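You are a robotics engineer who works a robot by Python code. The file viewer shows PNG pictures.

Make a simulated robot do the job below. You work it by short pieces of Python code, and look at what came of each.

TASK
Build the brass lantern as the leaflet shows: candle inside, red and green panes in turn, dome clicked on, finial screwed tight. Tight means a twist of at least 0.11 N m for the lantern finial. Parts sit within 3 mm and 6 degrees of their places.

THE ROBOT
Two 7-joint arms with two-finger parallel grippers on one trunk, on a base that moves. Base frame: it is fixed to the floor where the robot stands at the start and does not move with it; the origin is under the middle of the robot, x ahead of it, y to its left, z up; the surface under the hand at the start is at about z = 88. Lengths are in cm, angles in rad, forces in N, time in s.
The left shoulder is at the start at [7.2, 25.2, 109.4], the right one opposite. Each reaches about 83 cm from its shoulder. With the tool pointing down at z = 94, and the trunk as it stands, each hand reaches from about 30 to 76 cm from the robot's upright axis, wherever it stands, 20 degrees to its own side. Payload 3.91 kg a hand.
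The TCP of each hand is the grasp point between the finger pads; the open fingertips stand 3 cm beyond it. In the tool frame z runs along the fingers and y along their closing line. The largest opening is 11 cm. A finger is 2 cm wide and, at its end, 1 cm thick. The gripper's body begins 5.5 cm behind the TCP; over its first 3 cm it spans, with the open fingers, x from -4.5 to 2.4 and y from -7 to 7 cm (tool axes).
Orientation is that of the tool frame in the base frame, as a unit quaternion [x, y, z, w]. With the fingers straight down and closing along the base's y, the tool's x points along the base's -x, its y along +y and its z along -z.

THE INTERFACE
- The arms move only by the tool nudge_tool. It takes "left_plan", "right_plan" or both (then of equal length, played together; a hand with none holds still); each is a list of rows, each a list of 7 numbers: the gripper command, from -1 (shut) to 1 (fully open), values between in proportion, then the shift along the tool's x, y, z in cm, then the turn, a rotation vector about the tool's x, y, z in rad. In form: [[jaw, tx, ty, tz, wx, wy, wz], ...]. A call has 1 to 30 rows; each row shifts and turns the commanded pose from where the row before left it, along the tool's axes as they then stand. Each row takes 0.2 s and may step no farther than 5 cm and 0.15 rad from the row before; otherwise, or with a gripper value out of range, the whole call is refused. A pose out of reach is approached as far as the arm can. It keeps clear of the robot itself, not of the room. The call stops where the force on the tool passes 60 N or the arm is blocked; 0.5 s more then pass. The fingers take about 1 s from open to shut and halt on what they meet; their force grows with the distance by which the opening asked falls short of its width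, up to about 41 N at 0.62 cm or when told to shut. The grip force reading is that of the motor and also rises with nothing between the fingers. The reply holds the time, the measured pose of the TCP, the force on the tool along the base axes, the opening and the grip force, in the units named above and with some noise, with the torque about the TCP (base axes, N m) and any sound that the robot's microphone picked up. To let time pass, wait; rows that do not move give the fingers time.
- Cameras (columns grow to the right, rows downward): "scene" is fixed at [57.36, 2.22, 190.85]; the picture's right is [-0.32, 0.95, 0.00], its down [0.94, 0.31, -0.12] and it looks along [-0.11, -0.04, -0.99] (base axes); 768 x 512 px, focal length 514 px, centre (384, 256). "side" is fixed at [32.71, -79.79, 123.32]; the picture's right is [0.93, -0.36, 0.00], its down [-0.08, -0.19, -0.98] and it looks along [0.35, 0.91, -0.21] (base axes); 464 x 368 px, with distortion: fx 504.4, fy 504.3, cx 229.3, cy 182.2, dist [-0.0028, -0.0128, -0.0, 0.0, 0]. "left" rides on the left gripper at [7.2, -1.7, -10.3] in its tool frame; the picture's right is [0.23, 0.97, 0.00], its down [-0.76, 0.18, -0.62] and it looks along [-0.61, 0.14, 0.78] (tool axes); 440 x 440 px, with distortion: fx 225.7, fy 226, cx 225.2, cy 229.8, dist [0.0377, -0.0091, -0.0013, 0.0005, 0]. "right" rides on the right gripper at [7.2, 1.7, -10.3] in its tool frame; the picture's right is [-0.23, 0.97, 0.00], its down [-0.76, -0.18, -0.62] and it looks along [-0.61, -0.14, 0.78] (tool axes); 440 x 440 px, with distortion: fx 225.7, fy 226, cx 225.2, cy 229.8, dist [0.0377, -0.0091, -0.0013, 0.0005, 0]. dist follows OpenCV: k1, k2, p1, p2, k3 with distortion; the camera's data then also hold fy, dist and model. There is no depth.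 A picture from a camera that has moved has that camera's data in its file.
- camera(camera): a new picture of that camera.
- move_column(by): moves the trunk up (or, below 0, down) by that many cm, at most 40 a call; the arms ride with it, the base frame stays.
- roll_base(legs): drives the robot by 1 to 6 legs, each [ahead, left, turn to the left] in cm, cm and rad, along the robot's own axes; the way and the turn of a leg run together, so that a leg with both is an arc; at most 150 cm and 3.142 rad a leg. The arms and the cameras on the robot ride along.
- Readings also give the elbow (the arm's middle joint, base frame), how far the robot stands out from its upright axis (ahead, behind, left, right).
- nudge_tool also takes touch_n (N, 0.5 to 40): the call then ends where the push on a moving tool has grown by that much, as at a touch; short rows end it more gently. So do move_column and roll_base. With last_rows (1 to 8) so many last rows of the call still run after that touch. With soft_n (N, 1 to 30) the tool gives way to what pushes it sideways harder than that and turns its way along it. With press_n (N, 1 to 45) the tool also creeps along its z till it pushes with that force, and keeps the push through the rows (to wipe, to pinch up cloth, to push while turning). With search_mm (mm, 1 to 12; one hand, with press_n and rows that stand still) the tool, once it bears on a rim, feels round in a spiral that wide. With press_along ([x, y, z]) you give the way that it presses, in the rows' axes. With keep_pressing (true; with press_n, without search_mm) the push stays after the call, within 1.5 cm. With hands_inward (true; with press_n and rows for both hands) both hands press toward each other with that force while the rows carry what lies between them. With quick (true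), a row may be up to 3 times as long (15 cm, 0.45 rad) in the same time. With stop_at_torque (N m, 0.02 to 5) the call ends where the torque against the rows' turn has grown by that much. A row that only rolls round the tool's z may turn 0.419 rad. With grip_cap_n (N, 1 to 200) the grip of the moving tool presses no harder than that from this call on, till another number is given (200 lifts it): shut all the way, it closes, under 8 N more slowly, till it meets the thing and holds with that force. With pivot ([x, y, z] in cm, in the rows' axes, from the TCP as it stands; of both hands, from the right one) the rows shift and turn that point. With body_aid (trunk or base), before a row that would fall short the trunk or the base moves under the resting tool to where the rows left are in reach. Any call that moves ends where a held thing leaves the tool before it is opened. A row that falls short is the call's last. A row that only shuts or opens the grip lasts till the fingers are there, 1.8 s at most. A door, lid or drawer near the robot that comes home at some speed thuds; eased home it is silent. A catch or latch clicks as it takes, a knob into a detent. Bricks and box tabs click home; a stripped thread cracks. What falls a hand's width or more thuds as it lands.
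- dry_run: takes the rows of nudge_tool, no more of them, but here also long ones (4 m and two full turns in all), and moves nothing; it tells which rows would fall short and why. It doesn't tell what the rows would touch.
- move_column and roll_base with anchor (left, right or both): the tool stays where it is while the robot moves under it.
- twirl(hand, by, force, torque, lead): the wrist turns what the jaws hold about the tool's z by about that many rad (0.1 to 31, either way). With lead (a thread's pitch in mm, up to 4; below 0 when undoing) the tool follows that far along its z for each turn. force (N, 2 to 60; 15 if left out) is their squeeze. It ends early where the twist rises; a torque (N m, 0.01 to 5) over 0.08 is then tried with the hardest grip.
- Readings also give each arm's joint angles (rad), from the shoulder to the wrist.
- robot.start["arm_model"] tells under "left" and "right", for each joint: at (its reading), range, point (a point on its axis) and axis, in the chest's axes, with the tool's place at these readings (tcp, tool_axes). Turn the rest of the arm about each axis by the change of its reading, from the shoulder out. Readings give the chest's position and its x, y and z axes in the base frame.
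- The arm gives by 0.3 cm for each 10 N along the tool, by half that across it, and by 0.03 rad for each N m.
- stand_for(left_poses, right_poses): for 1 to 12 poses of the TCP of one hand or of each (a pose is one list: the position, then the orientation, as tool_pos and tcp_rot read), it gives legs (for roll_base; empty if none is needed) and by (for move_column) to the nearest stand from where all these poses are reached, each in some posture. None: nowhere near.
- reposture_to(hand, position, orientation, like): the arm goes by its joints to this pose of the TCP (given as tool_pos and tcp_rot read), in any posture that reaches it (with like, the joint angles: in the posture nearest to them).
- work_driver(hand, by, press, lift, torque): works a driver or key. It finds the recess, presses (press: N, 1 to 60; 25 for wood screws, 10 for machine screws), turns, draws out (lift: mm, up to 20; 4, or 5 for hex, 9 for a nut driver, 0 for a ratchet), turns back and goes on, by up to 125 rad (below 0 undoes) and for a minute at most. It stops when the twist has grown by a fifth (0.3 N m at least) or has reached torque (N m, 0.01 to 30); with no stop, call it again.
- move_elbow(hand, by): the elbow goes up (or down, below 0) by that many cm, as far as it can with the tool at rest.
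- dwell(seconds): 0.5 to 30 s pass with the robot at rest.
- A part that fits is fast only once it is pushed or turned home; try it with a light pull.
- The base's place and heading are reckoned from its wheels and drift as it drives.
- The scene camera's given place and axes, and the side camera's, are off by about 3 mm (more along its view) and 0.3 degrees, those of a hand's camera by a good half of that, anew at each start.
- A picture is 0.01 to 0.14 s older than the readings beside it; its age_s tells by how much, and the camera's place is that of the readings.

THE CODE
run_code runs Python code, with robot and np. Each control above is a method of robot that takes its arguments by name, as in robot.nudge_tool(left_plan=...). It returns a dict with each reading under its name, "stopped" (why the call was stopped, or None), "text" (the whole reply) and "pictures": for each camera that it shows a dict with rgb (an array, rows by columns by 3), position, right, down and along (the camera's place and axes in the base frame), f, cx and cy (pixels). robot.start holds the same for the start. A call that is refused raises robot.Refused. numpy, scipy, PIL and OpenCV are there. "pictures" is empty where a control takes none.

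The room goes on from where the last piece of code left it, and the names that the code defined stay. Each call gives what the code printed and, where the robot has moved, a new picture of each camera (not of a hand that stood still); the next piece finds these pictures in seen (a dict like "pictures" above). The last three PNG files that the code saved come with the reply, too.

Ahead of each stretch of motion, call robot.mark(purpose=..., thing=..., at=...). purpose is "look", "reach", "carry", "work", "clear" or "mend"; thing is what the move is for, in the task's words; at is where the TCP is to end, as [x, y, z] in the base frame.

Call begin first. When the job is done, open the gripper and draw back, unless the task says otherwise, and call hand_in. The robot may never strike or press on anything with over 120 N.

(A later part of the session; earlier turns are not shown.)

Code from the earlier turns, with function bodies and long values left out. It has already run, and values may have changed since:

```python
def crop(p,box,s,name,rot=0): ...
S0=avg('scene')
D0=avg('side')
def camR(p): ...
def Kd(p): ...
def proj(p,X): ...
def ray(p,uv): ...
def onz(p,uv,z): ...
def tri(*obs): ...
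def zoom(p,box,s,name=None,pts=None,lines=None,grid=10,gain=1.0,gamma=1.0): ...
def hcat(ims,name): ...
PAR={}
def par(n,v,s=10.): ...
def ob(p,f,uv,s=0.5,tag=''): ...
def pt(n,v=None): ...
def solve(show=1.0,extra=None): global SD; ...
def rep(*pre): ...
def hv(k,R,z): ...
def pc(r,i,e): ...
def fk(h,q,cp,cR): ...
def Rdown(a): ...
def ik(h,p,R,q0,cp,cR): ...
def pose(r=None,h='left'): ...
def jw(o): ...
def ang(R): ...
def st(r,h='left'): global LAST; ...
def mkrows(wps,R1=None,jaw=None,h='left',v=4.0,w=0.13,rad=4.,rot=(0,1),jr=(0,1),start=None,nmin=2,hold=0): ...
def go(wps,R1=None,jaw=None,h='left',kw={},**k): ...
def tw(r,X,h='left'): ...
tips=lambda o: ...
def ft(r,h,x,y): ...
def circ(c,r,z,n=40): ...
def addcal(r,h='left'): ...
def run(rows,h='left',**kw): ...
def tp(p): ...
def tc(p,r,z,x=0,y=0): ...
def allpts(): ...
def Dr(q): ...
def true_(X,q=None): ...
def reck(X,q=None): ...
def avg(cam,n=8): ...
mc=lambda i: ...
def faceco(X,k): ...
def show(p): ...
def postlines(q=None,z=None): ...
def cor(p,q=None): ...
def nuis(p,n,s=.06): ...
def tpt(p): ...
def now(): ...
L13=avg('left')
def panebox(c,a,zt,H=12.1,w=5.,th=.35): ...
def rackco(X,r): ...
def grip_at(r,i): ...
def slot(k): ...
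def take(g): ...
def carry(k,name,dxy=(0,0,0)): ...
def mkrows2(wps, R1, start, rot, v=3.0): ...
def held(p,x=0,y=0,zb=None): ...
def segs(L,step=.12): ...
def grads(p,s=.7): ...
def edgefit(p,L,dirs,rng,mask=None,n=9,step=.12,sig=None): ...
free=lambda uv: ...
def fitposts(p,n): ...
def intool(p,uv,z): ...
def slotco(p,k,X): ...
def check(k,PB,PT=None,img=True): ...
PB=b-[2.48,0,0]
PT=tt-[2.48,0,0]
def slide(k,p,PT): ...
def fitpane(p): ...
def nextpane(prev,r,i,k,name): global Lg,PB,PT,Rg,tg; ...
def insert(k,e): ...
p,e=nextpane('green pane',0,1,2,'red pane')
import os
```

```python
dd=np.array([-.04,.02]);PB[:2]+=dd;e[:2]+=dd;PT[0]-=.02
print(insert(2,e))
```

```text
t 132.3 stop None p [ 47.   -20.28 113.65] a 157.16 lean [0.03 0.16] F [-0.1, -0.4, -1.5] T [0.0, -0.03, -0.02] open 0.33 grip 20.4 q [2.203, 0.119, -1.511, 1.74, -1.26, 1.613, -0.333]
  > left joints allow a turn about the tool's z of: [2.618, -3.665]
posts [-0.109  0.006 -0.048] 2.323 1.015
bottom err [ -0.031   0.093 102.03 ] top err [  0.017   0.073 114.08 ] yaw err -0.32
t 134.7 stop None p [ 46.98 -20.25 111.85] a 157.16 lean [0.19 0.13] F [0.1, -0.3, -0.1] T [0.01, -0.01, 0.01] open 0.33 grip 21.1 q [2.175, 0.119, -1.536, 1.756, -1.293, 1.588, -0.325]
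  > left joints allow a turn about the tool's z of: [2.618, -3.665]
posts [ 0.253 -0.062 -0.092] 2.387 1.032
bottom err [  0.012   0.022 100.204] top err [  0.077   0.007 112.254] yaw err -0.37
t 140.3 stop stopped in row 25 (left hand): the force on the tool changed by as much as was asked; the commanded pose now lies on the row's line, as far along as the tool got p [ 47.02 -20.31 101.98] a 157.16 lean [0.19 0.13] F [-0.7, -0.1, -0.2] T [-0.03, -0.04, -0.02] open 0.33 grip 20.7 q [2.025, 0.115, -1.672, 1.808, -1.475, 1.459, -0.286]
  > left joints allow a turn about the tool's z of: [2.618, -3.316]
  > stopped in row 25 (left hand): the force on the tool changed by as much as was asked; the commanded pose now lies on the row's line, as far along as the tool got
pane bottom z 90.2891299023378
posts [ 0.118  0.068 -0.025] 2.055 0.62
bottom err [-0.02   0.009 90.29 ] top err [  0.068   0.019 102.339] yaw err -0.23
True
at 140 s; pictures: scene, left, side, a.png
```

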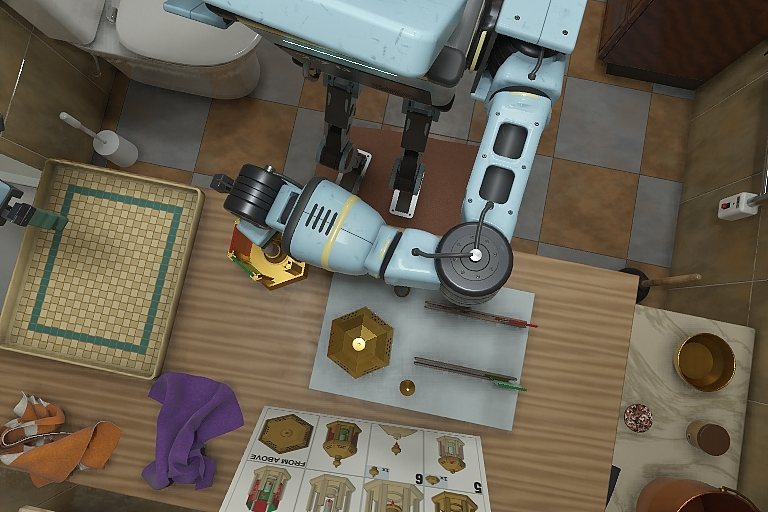

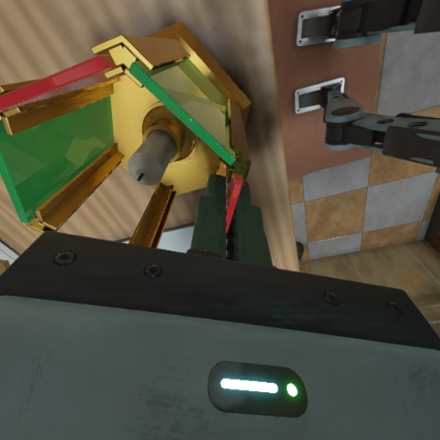

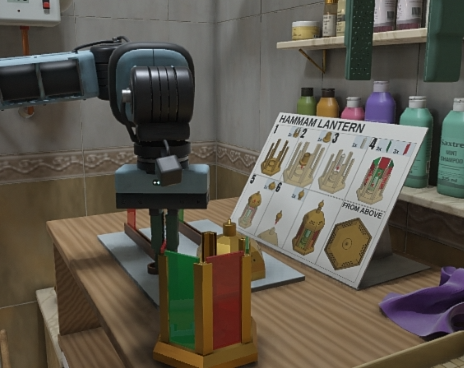

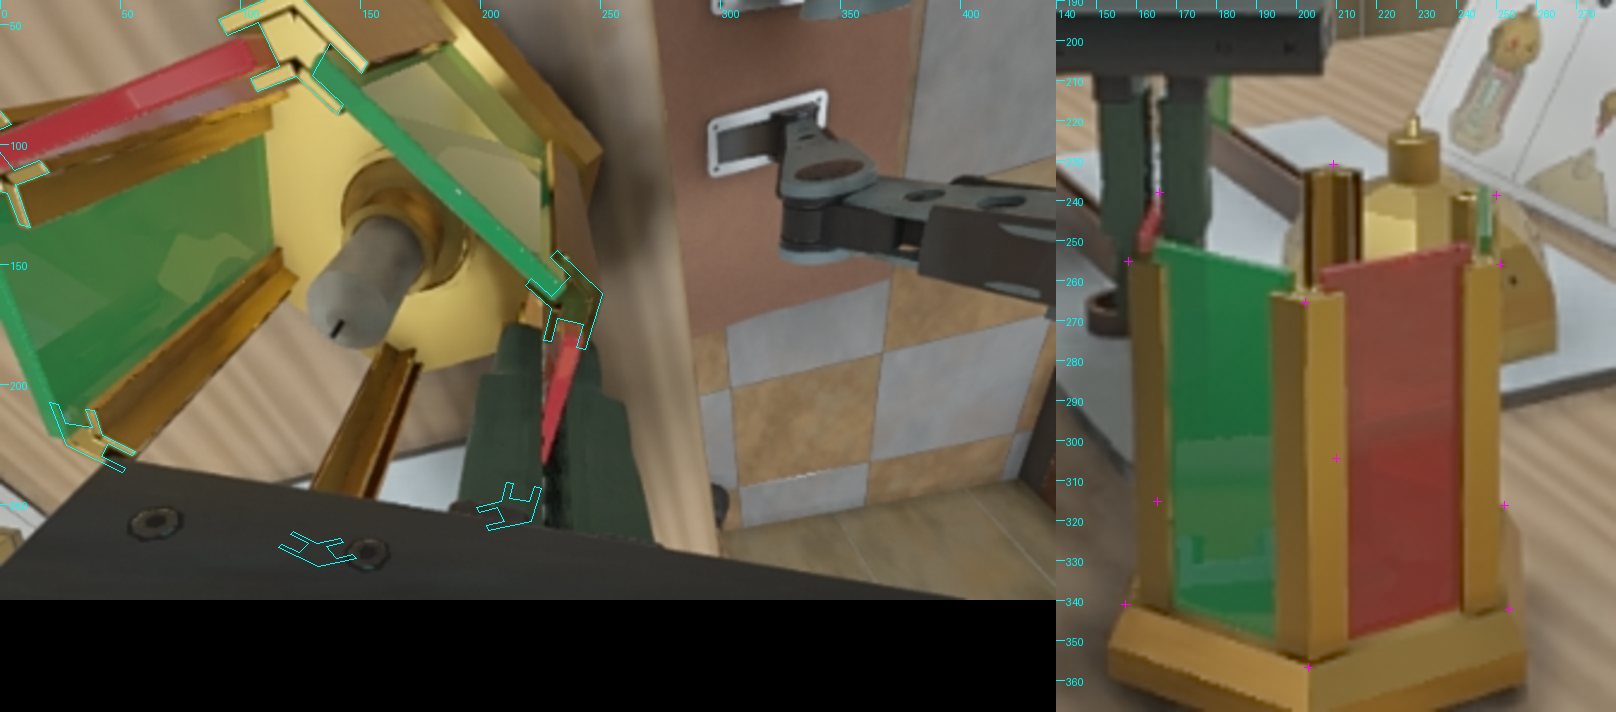

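```python
p,e=nextpane('red pane',1,2,1,'green pane')
os.remove('b.png')
```

```text
t 140.8 stop None p [ 47.01 -20.31 101.98] a 157.16 lean [0.19 0.13] F [-0.1, -0.6, 0.9] T [-0.01, -0.02, 0.01] open 2.58 grip 0.1 q [2.025, 0.115, -1.672, 1.808, -1.475, 1.459, -0.286]
  > left joints allow a turn about the tool's z of: [2.618, -3.316]
t 146.3 stop None p [ 61.42  26.39 105.2 ] a 186.97 lean [-0.31 -0.18] F [-0.8, -0.9, -0.7] T [0.0, -0.01, 0.04] open 3.05 grip 0.1 q [2.021, 1.073, -1.627, 1.532, -1.511, 1.625, -0.99]
  > left joints allow a turn about the tool's z of: [1.92, -4.014]
t 148.3 stop None p [ 61.47  26.5  100.68] a 186.49 lean [ 0. -0.] F [-0.2, -0.2, 0.0] T [-0.02, -0.01, 0.03] open 3.05 grip 0.1 q [1.962, 1.075, -1.682, 1.538, -1.541, 1.513, -0.997]
  > left joints allow a turn about the tool's z of: [1.92, -4.014]
t 149.9 stop None p [ 61.46  26.5  100.67] a 186.49 lean [-0.09  0.08] F [-0.7, -0.6, 0.7] T [-0.01, 0.0, 0.01] open 0.35 grip 22.6 q [1.962, 1.075, -1.682, 1.538, -1.541, 1.515, -0.997]
  > left joints allow a turn about the tool's z of: [1.92, -4.014]
grip [ 61.497  26.477 100.643] (np.float64(186.4484952661236), array([-0.022, -0.006])) want [ 61.474  26.31  100.5  ]
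in hand 0.010000000000000231 pred 0.16354579006756279 tilt -0.0007780716234797245
t 155.4 stop None p [ 51.33 -17.32 114.18] a 97.45 lean [0.22 0.13] F [-0.2, 0.0, -0.7] T [0.01, 0.02, 0.02] open 0.35 grip 22.5 q [2.143, 0.187, -1.471, 1.667, -1.319, 1.691, -1.504]
  > left joints allow a turn about the tool's z of: [1.396, -4.887]
posts [ 0.092  0.142 -0.118] 2.455 1.018
bottom err [ -0.031  -0.224 102.429] top err [  0.007  -0.255 114.479] yaw err 0.01
in hand now 0.12000000000000055
at 155 s; pictures: scene, left, side, a.png
```

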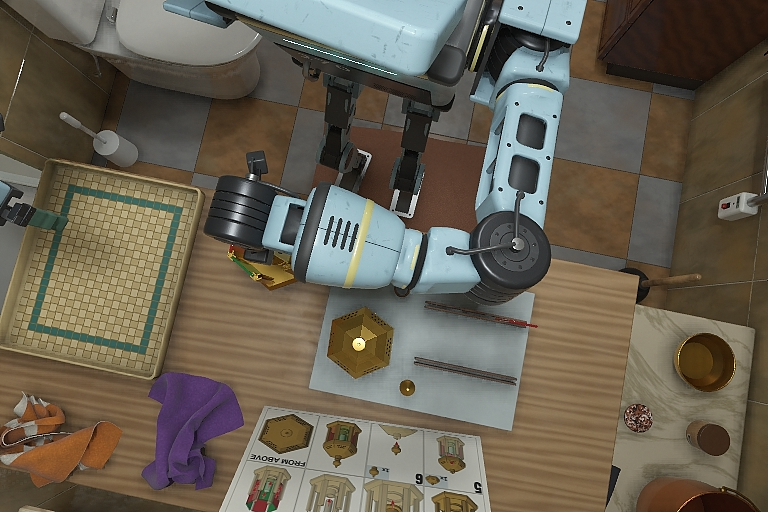

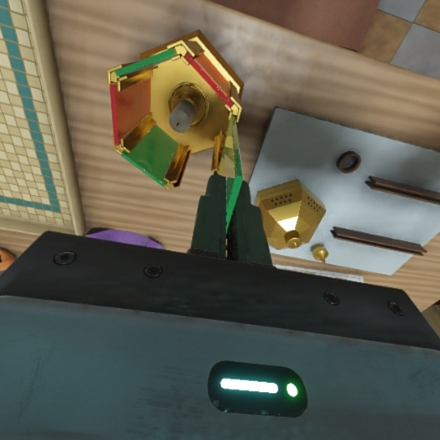

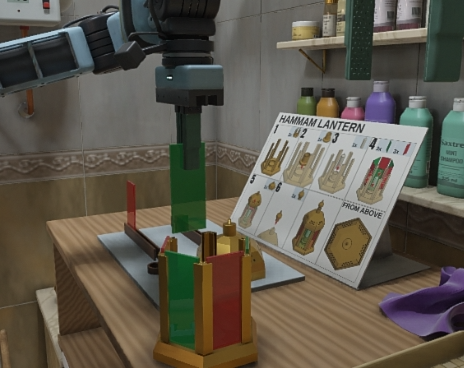

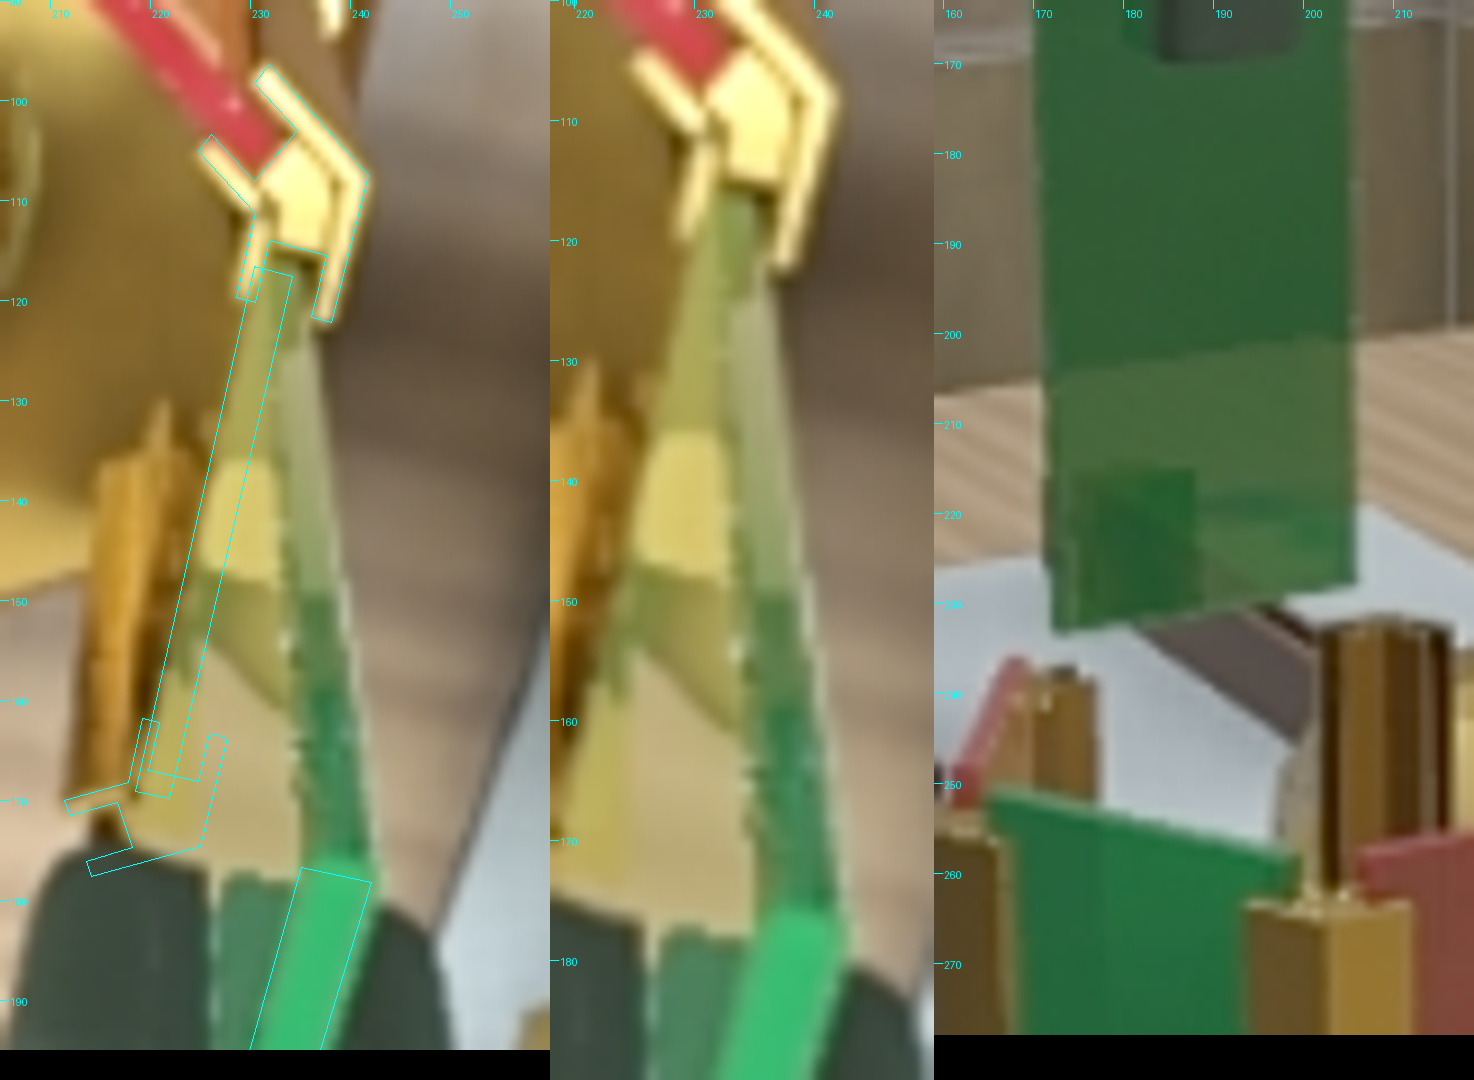

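```python
PB=intool(p,(232.9,116.0),PB[2])-[2.48,0,0]; PT[0]=.12; e=slotco(p,1,PB); print(PB,e)
print(insert(1,e))
```

```text
[ 0.13  -0.006 11.893] [  0.089  -0.2   102.428]
t 156.3 stop None p [ 51.25 -17.2  113.86] a 97.45 lean [0.22 0.13] F [-0.2, 0.0, -1.3] T [0.0, 0.0, -0.03] open 0.35 grip 23.2 q [2.136, 0.195, -1.475, 1.677, -1.325, 1.688, -1.503]
  > left joints allow a turn about the tool's z of: [1.396, -4.887]
posts [0.049 0.087 0.053] 2.513 1.159
bottom err [  0.075   0.058 102.082] top err [  0.118   0.01  114.132] yaw err 0.06
t 158.7 stop None p [ 51.31 -17.09 111.93] a 97.45 lean [0.22 0.13] F [-0.4, -0.2, -1.3] T [-0.06, -0.04, -0.01] open 0.35 grip 22.6 q [2.107, 0.199, -1.496, 1.695, -1.356, 1.662, -1.497]
  > left joints allow a turn about the tool's z of: [1.396, -4.887]
posts [0.11  0.073 0.014] 2.449 0.96
bottom err [ -0.001   0.029 100.139] top err [  0.023  -0.031 112.189] yaw err 0.07
t 164.5 stop stopped in row 25 (left hand): the force on the tool changed by as much as was asked; the commanded pose now lies on the row's line, as far along as the tool got p [ 51.39 -17.07 102.17] a 97.45 lean [0.22 0.13] F [0.3, 0.3, 1.1] T [0.0, -0.02, -0.02] open 0.35 grip 22.7 q [1.967, 0.206, -1.625, 1.747, -1.515, 1.522, -1.473]
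  > left joints allow a turn about the tool's z of: [1.396, -4.538]
  > stopped in row 25 (left hand): the force on the tool changed by as much as was asked; the commanded pose now lies on the row's line, as far along as the tool got
pane bottom z 90.29572161755499
posts [0.111 0.073 0.031] 2.061 0.682
bottom err [-0.021  0.055 90.283] top err [  0.025   0.009 102.333] yaw err -0.01
True
at 165 s; pictures: scene, left, side, a.png
```

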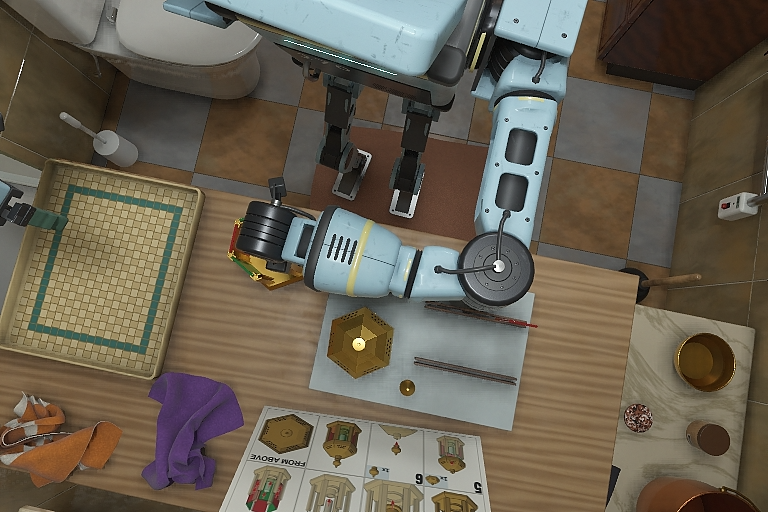

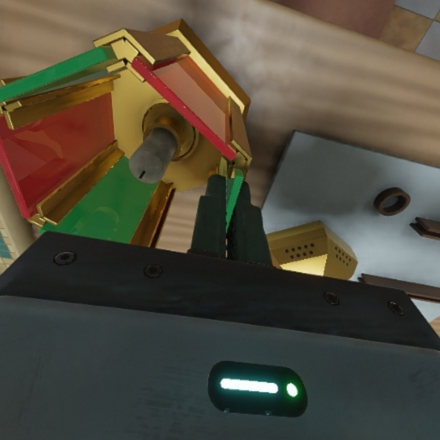

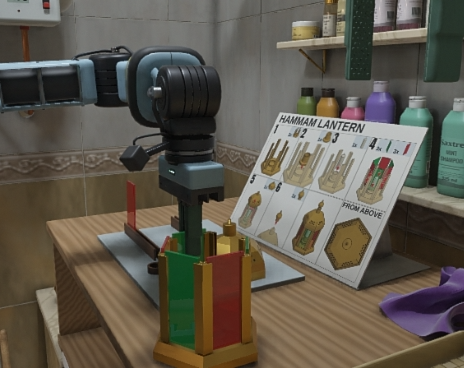

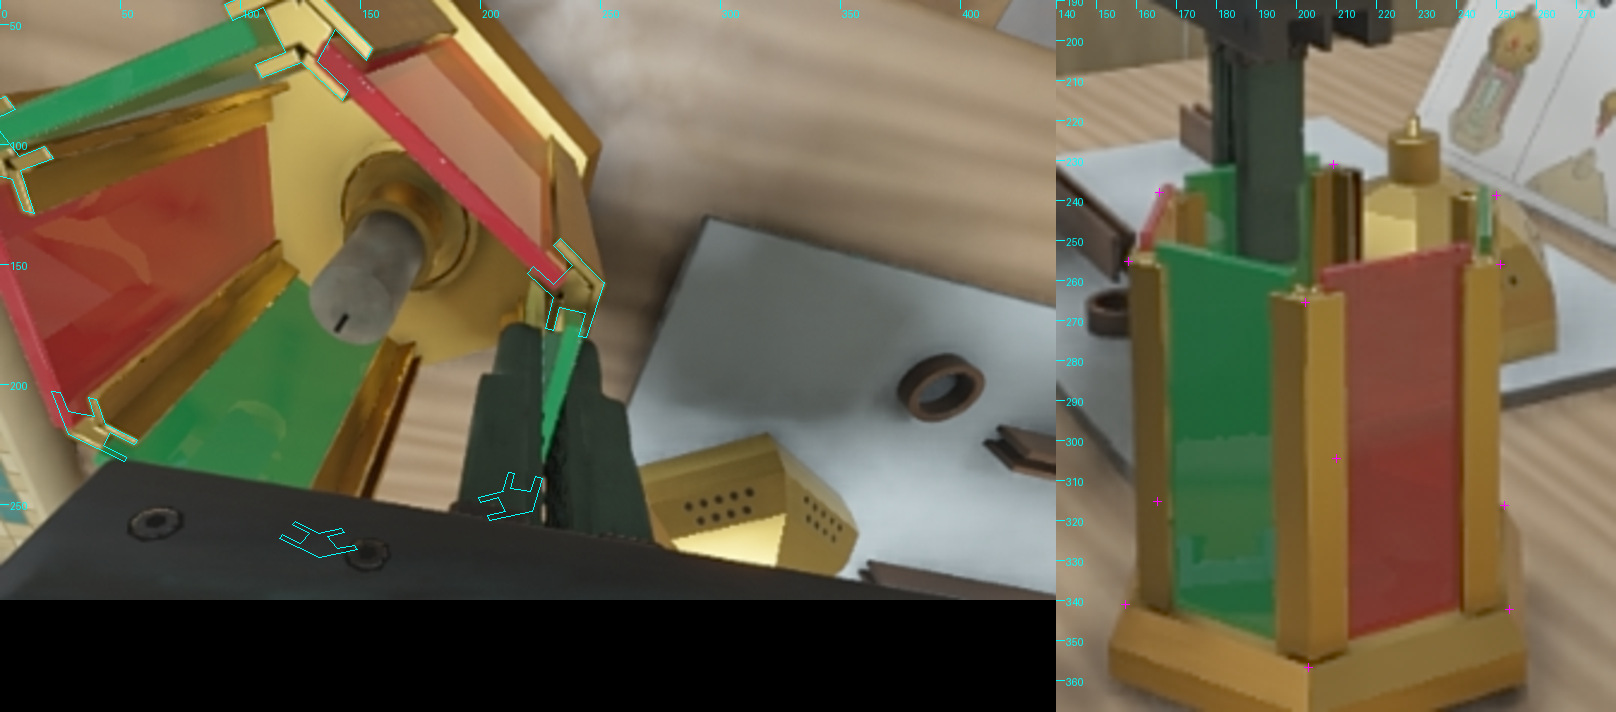

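```python
p,e=nextpane('green pane',0,2,0,'red pane')
os.remove('b.png')
```

```text
t 165.1 stop None p [ 51.38 -17.06 102.17] a 97.45 lean [0.22 0.13] F [0.0, 0.3, 0.3] T [0.01, -0.01, 0.0] open 2.65 grip 0.0 q [1.967, 0.206, -1.627, 1.749, -1.515, 1.52, -1.473]
  > left joints allow a turn about the tool's z of: [1.396, -4.538]
t 170.0 stop None p [ 50.72  25.08 105.37] a 186.81 lean [-0.08 -0.09] F [0.1, -0.4, 0.2] T [0.03, 0.0, 0.04] open 3.14 grip 0.1 q [2.042, 1.34, -1.628, 1.991, -1.503, 1.637, -0.799]
  > left joints allow a turn about the tool's z of: [2.094, -3.665]
t 171.8 stop None p [ 50.57  25.13 100.65] a 186.81 lean [-0.08 -0.09] F [-0.3, -0.8, 0.1] T [0.01, -0.02, -0.02] open 3.14 grip 0.0 q [1.946, 1.349, -1.665, 2.002, -1.576, 1.527, -0.801]
  > left joints allow a turn about the tool's z of: [2.094, -3.665]
t 173.4 stop None p [ 50.57  25.12 100.65] a 186.81 lean [-0.08 -0.09] F [0.7, 1.1, 0.0] T [0.0, -0.01, 0.0] open 0.37 grip 22.5 q [1.946, 1.349, -1.665, 2.002, -1.576, 1.527, -0.801]
  > left joints allow a turn about the tool's z of: [2.094, -3.665]
grip [ 50.548  25.113 100.616] (np.float64(186.7766172269824), array([-0.102, -0.085])) want [ 50.565  25.035 100.5  ]
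in hand 0.10000000000000053 pred 0.07884422918428408 tilt -0.015174357937969883
t 178.9 stop None p [ 55.71 -19.12 114.23] a 217.28 lean [0.1  0.21] F [-0.6, -1.0, -1.7] T [0.01, -0.01, 0.01] open 0.37 grip 23.4 q [2.215, 0.101, -1.606, 1.44, -1.257, 1.614, 0.417]
  > left joints allow a turn about the tool's z of: [3.316, -2.967]
posts [ 0.021  0.008 -0.015] 1.799 0.935
bottom err [ -0.015   0.118 102.416] top err [  0.043   0.171 114.466] yaw err -0.32
in hand now 0.04000000000000048
at 179 s; pictures: scene, left, side, a.png
```

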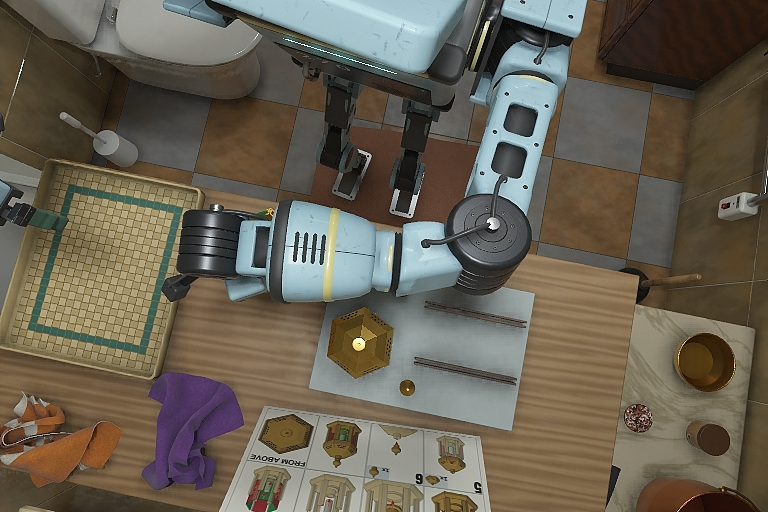

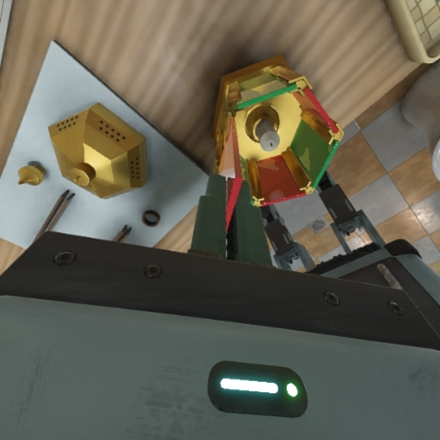

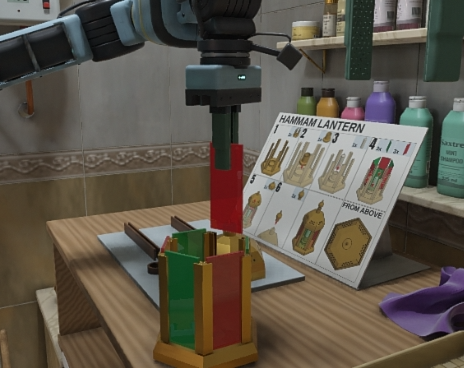

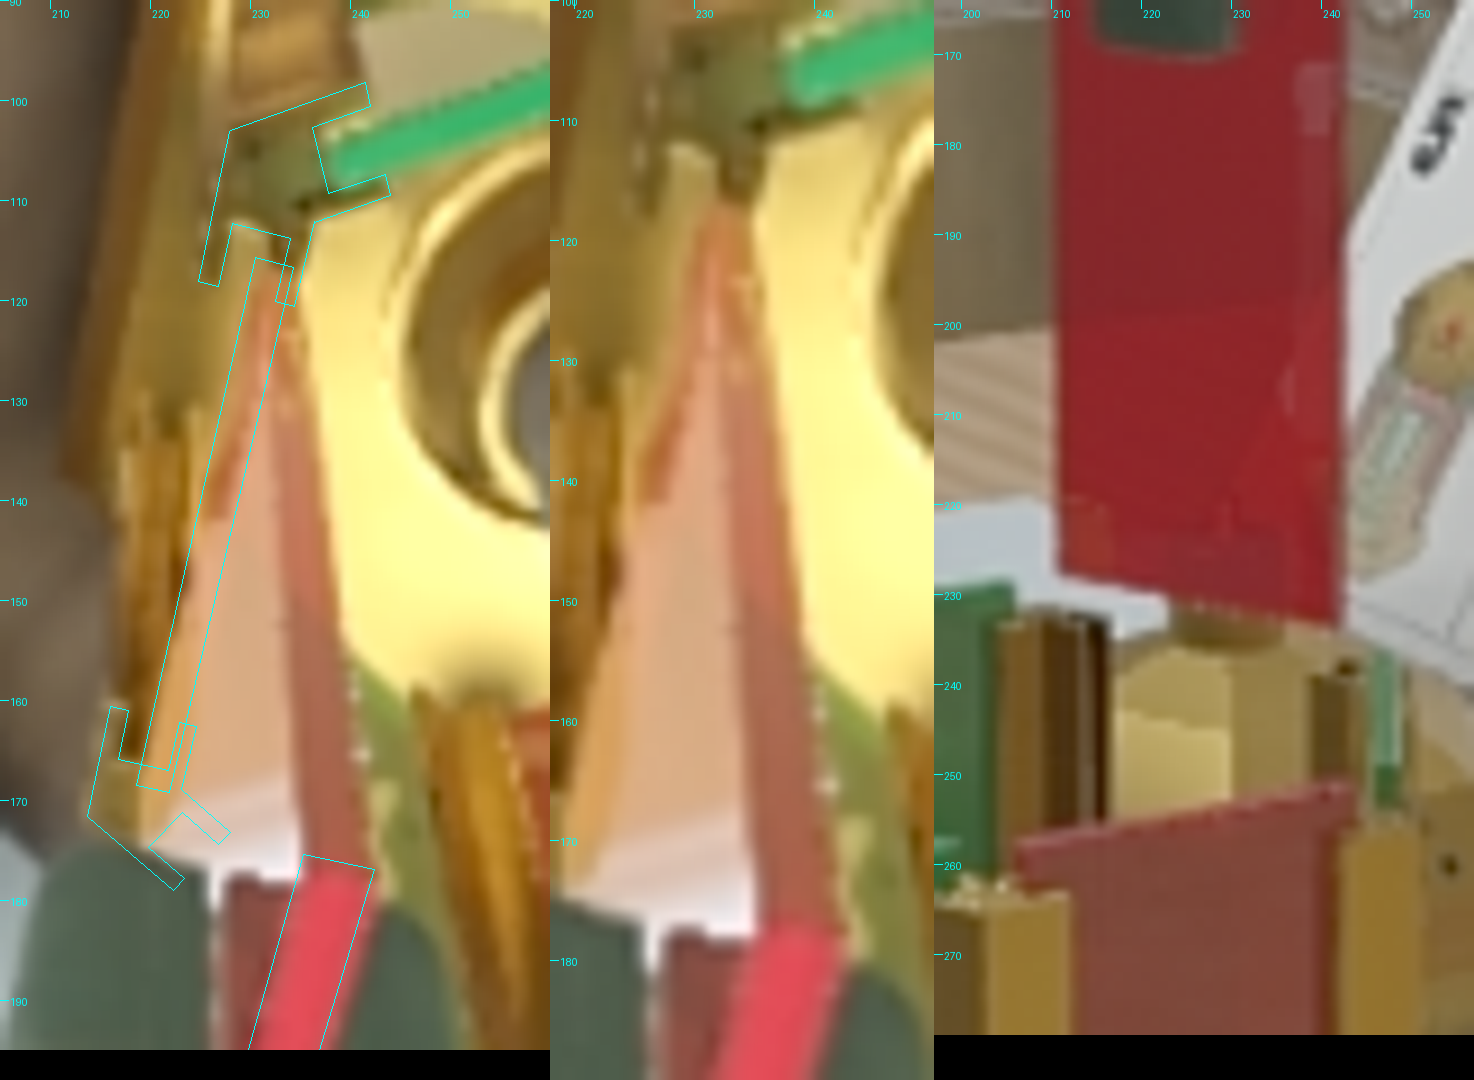

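```python
LP6=p
PB=intool(p,(232.7,116.6),PB[2])-[2.48,0,0]; PT[0]=.05; e=slotco(p,0,PB); print(PB,e)
print(insert(0,e))
```

```text
[ 0.089 -0.002 11.866] [ -0.017   0.145 102.416]
t 179.8 stop None p [ 55.83 -18.94 113.99] a 217.28 lean [0.1  0.21] F [-0.6, 0.5, 0.3] T [-0.02, -0.02, 0.02] open 0.37 grip 23.5 q [2.211, 0.105, -1.609, 1.443, -1.26, 1.609, 0.415]
  > left joints allow a turn about the tool's z of: [3.316, -2.967]
posts [ 0.017 -0.011  0.046] 1.835 0.96
bottom err [ -0.059   0.036 102.096] top err [ -0.051   0.044 114.146] yaw err -0.32
t 182.2 stop None p [ 55.93 -18.99 112.  ] a 217.02 lean [-0.    0.26] F [0.9, 0.0, -1.0] T [-0.01, -0.02, -0.02] open 0.37 grip 22.3 q [2.182, 0.106, -1.628, 1.461, -1.286, 1.581, 0.424]
  > left joints allow a turn about the tool's z of: [3.316, -2.967]
posts [ 0.07   0.015 -0.013] 1.928 0.936
bottom err [  0.032  -0.001 100.128] top err [  0.011   0.008 112.178] yaw err -0.38
t 188.0 stop stopped in row 25 (left hand): the force on the tool changed by as much as was asked; the commanded pose now lies on the row's line, as far along as the tool got p [ 55.92 -19.08 102.13] a 217.13 lean [0.1  0.21] F [1.0, 0.3, 0.8] T [-0.01, 0.0, 0.02] open 0.37 grip 23.3 q [2.035, 0.112, -1.73, 1.517, -1.426, 1.44, 0.463]
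  > left joints allow a turn about the tool's z of: [3.316, -2.618]
  > stopped in row 25 (left hand): the force on the tool changed by as much as was asked; the commanded pose now lies on the row's line, as far along as the tool got
pane bottom z 90.28884873454894
posts [0.04  0.122 0.044] 1.721 0.661
bottom err [ 0.04  -0.018 90.27 ] top err [  0.003  -0.004 102.32 ] yaw err -0.29
True
at 188 s; pictures: scene, left, side, a.png
```

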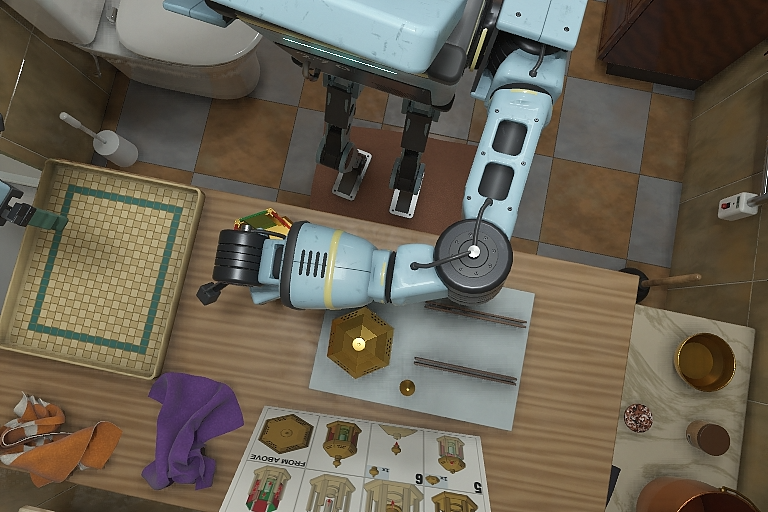

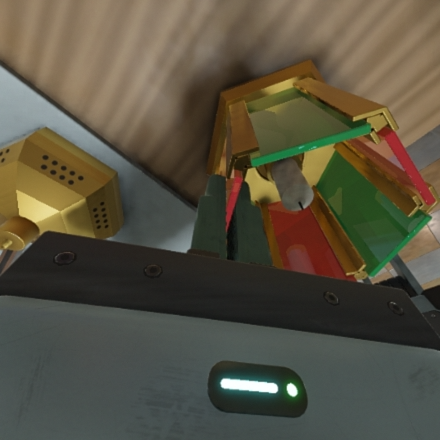

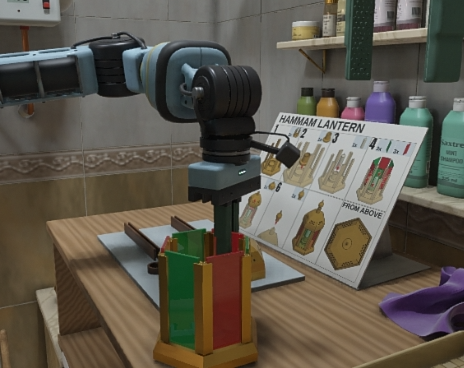

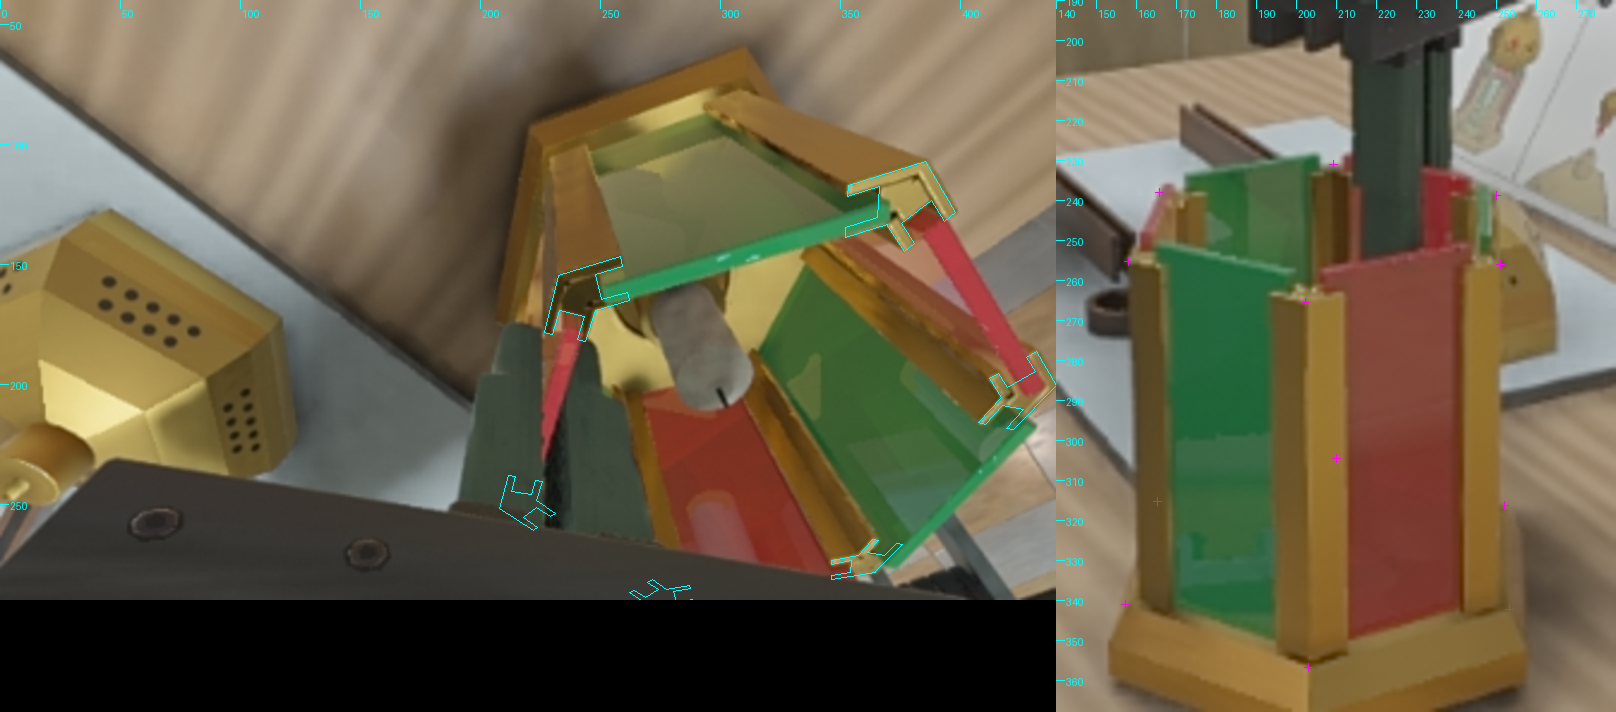

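```python
V=np.array([onz(cor(S0),uv,91.0) for uv in [(365.3,305.7),(394,328.6),(388.8,365),(355.7,379.2),(326.8,356.5),(332.3,320.2)]])
dc=V.mean(0); print(dc,np.linalg.norm(V-dc,axis=1),np.degrees(np.arctan2(*(V-dc).T[[1,0]]))%60, pt('stud')(PAR))
def hexl(c,r,a,z): t=np.radians(a)+np.arange(7)*np.pi/3; return np.c_[c[0]+r*np.cos(t),c[1]+r*np.sin(t),np.full(7,z)]
dc=pt('stud')(PAR); da=11
def domel(c,a,z0=88.75): return [hexl(c,7.15,a,z0),hexl(c,7.15,a,z0+2.2),hexl(c,5.6,a,z0+4.3),hexl(c,3.4,a,z0+6.0),circ(c,1.15,z0+7),circ(c,1.15,z0+8.8)]
zoom(cor(L13),(0,0,170,210),6,'a.png',lines=domel(dc,da),pts=[dc])
zoom(cor(D0),(185,210,275,295),12,'b.png',lines=domel(dc,da),pts=[dc],gamma=.7)
```

```text
[63.297 -0.785 91.   ] [7.045 6.931 6.885 6.955 6.942 6.883] [10.895 10.308 10.026 10.976 10.701 10.439] [63.285 -0.757 98.429]
at 188 s; pictures: a.png, b.png
```

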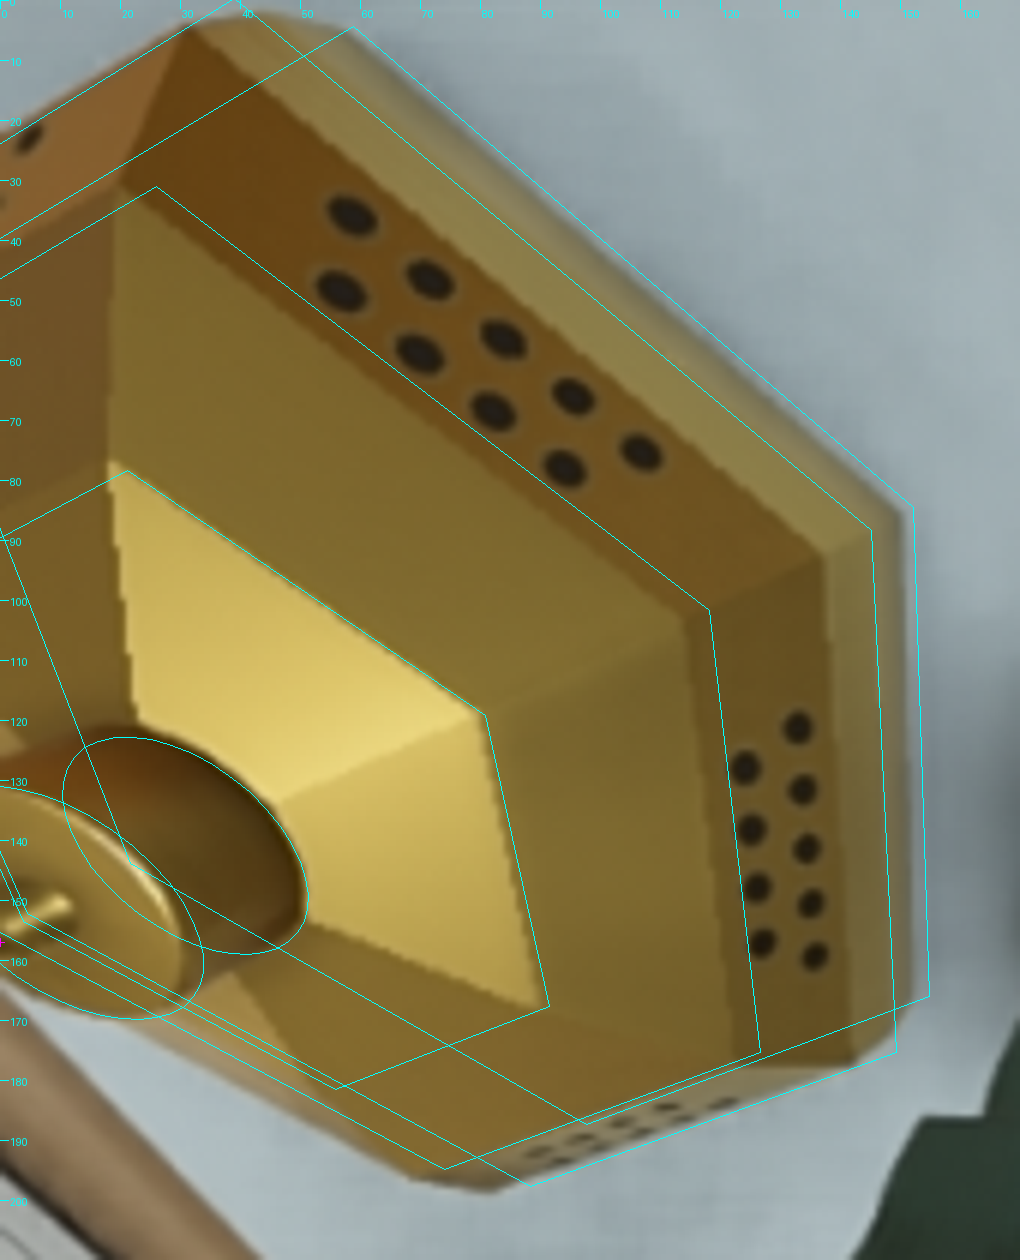

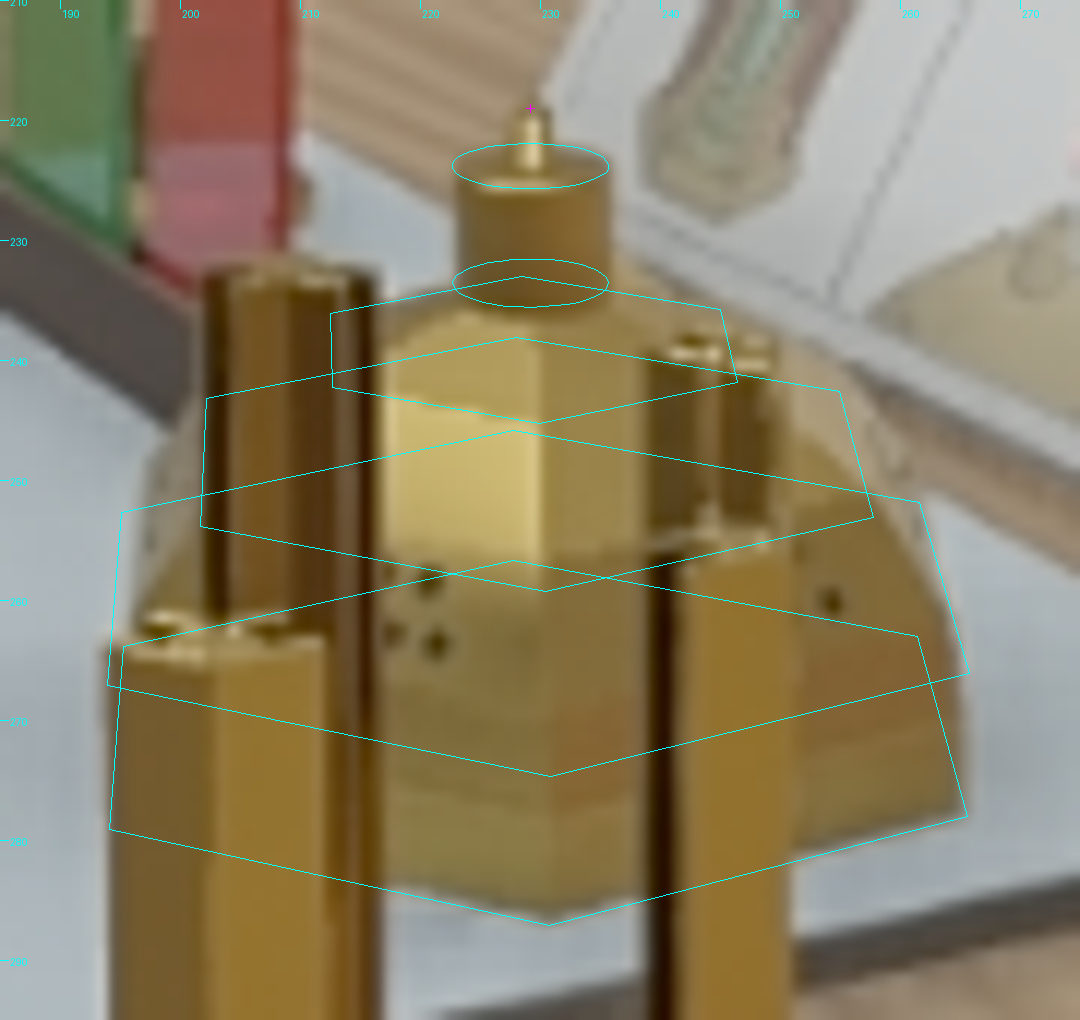

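```python
t,R=now(); robot.mark(purpose='clear',thing='red pane',at=[t[0],t[1],109])
run([[jw(2.6),0,0,0,0,0,0]])
dc=np.array([63.31,-.78,0]); g=reck(dc); robot.mark(purpose='reach',thing='dome',at=[g[0],g[1],98.85]); t,R=now()
go([(t[0],t[1],110),(g[0],g[1]-.3,108.5),(g[0],g[1],102.5)],Rdown(220.5),jw(4.8),v=2.3,rad=3.5,rot=(.2,.9),jr=(.35,.45),start=(t,R),hold=1)
L20=avg('left');S20=avg('scene');D20=avg('side');show(L20)
def domel(c,a,z0=88.75): return [hexl(c,7.0,a,z0),hexl(c,6.85,a,z0+2.8),hexl(c,5.5,a,z0+4.6),hexl(c,3.4,a,z0+6.05),circ(c,1.15,z0+6.9),circ(c,1.15,z0+8.75)]
zoom(cor(L20),(120,30,340,250),5.5,'a.png',lines=domel(dc,10.55),pts=[pt('stud')(PAR)])
hcat([zoom(cor(S20),(220,200,320,300),8,pts=allpts()[:12]),zoom(cor(D20),(145,215,270,368),6,pts=allpts()[:12],gamma=.7)],'b.png')
```

```text
t 188.6 stop None p [ 55.9  -19.09 102.12] a 217.13 lean [0.1  0.21] F [0.5, 0.3, 1.0] T [0.02, 0.01, 0.0] open 2.65 grip 0.0 q [2.035, 0.112, -1.73, 1.517, -1.426, 1.438, 0.463]
  > left joints allow a turn about the tool's z of: [3.316, -2.618]
t 192.3 stop None p [ 63.07  -1.11 102.59] a 220.20 lean [0.1  0.21] F [-0.3, -0.1, 0.6] T [0.01, -0.03, -0.04] open 4.83 grip 0.1 q [2.021, 0.51, -1.737, 1.536, -1.457, 1.475, 0.143]
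  > left joints allow a turn about the tool's z of: [3.142, -2.793]
tcp [ 63.263  -1.058 102.495] a 220.35 [0.071 0.214] chest [12.19, -15.67, 121.4]
at 192 s; pictures: scene, left, side, a.png, b.png
```

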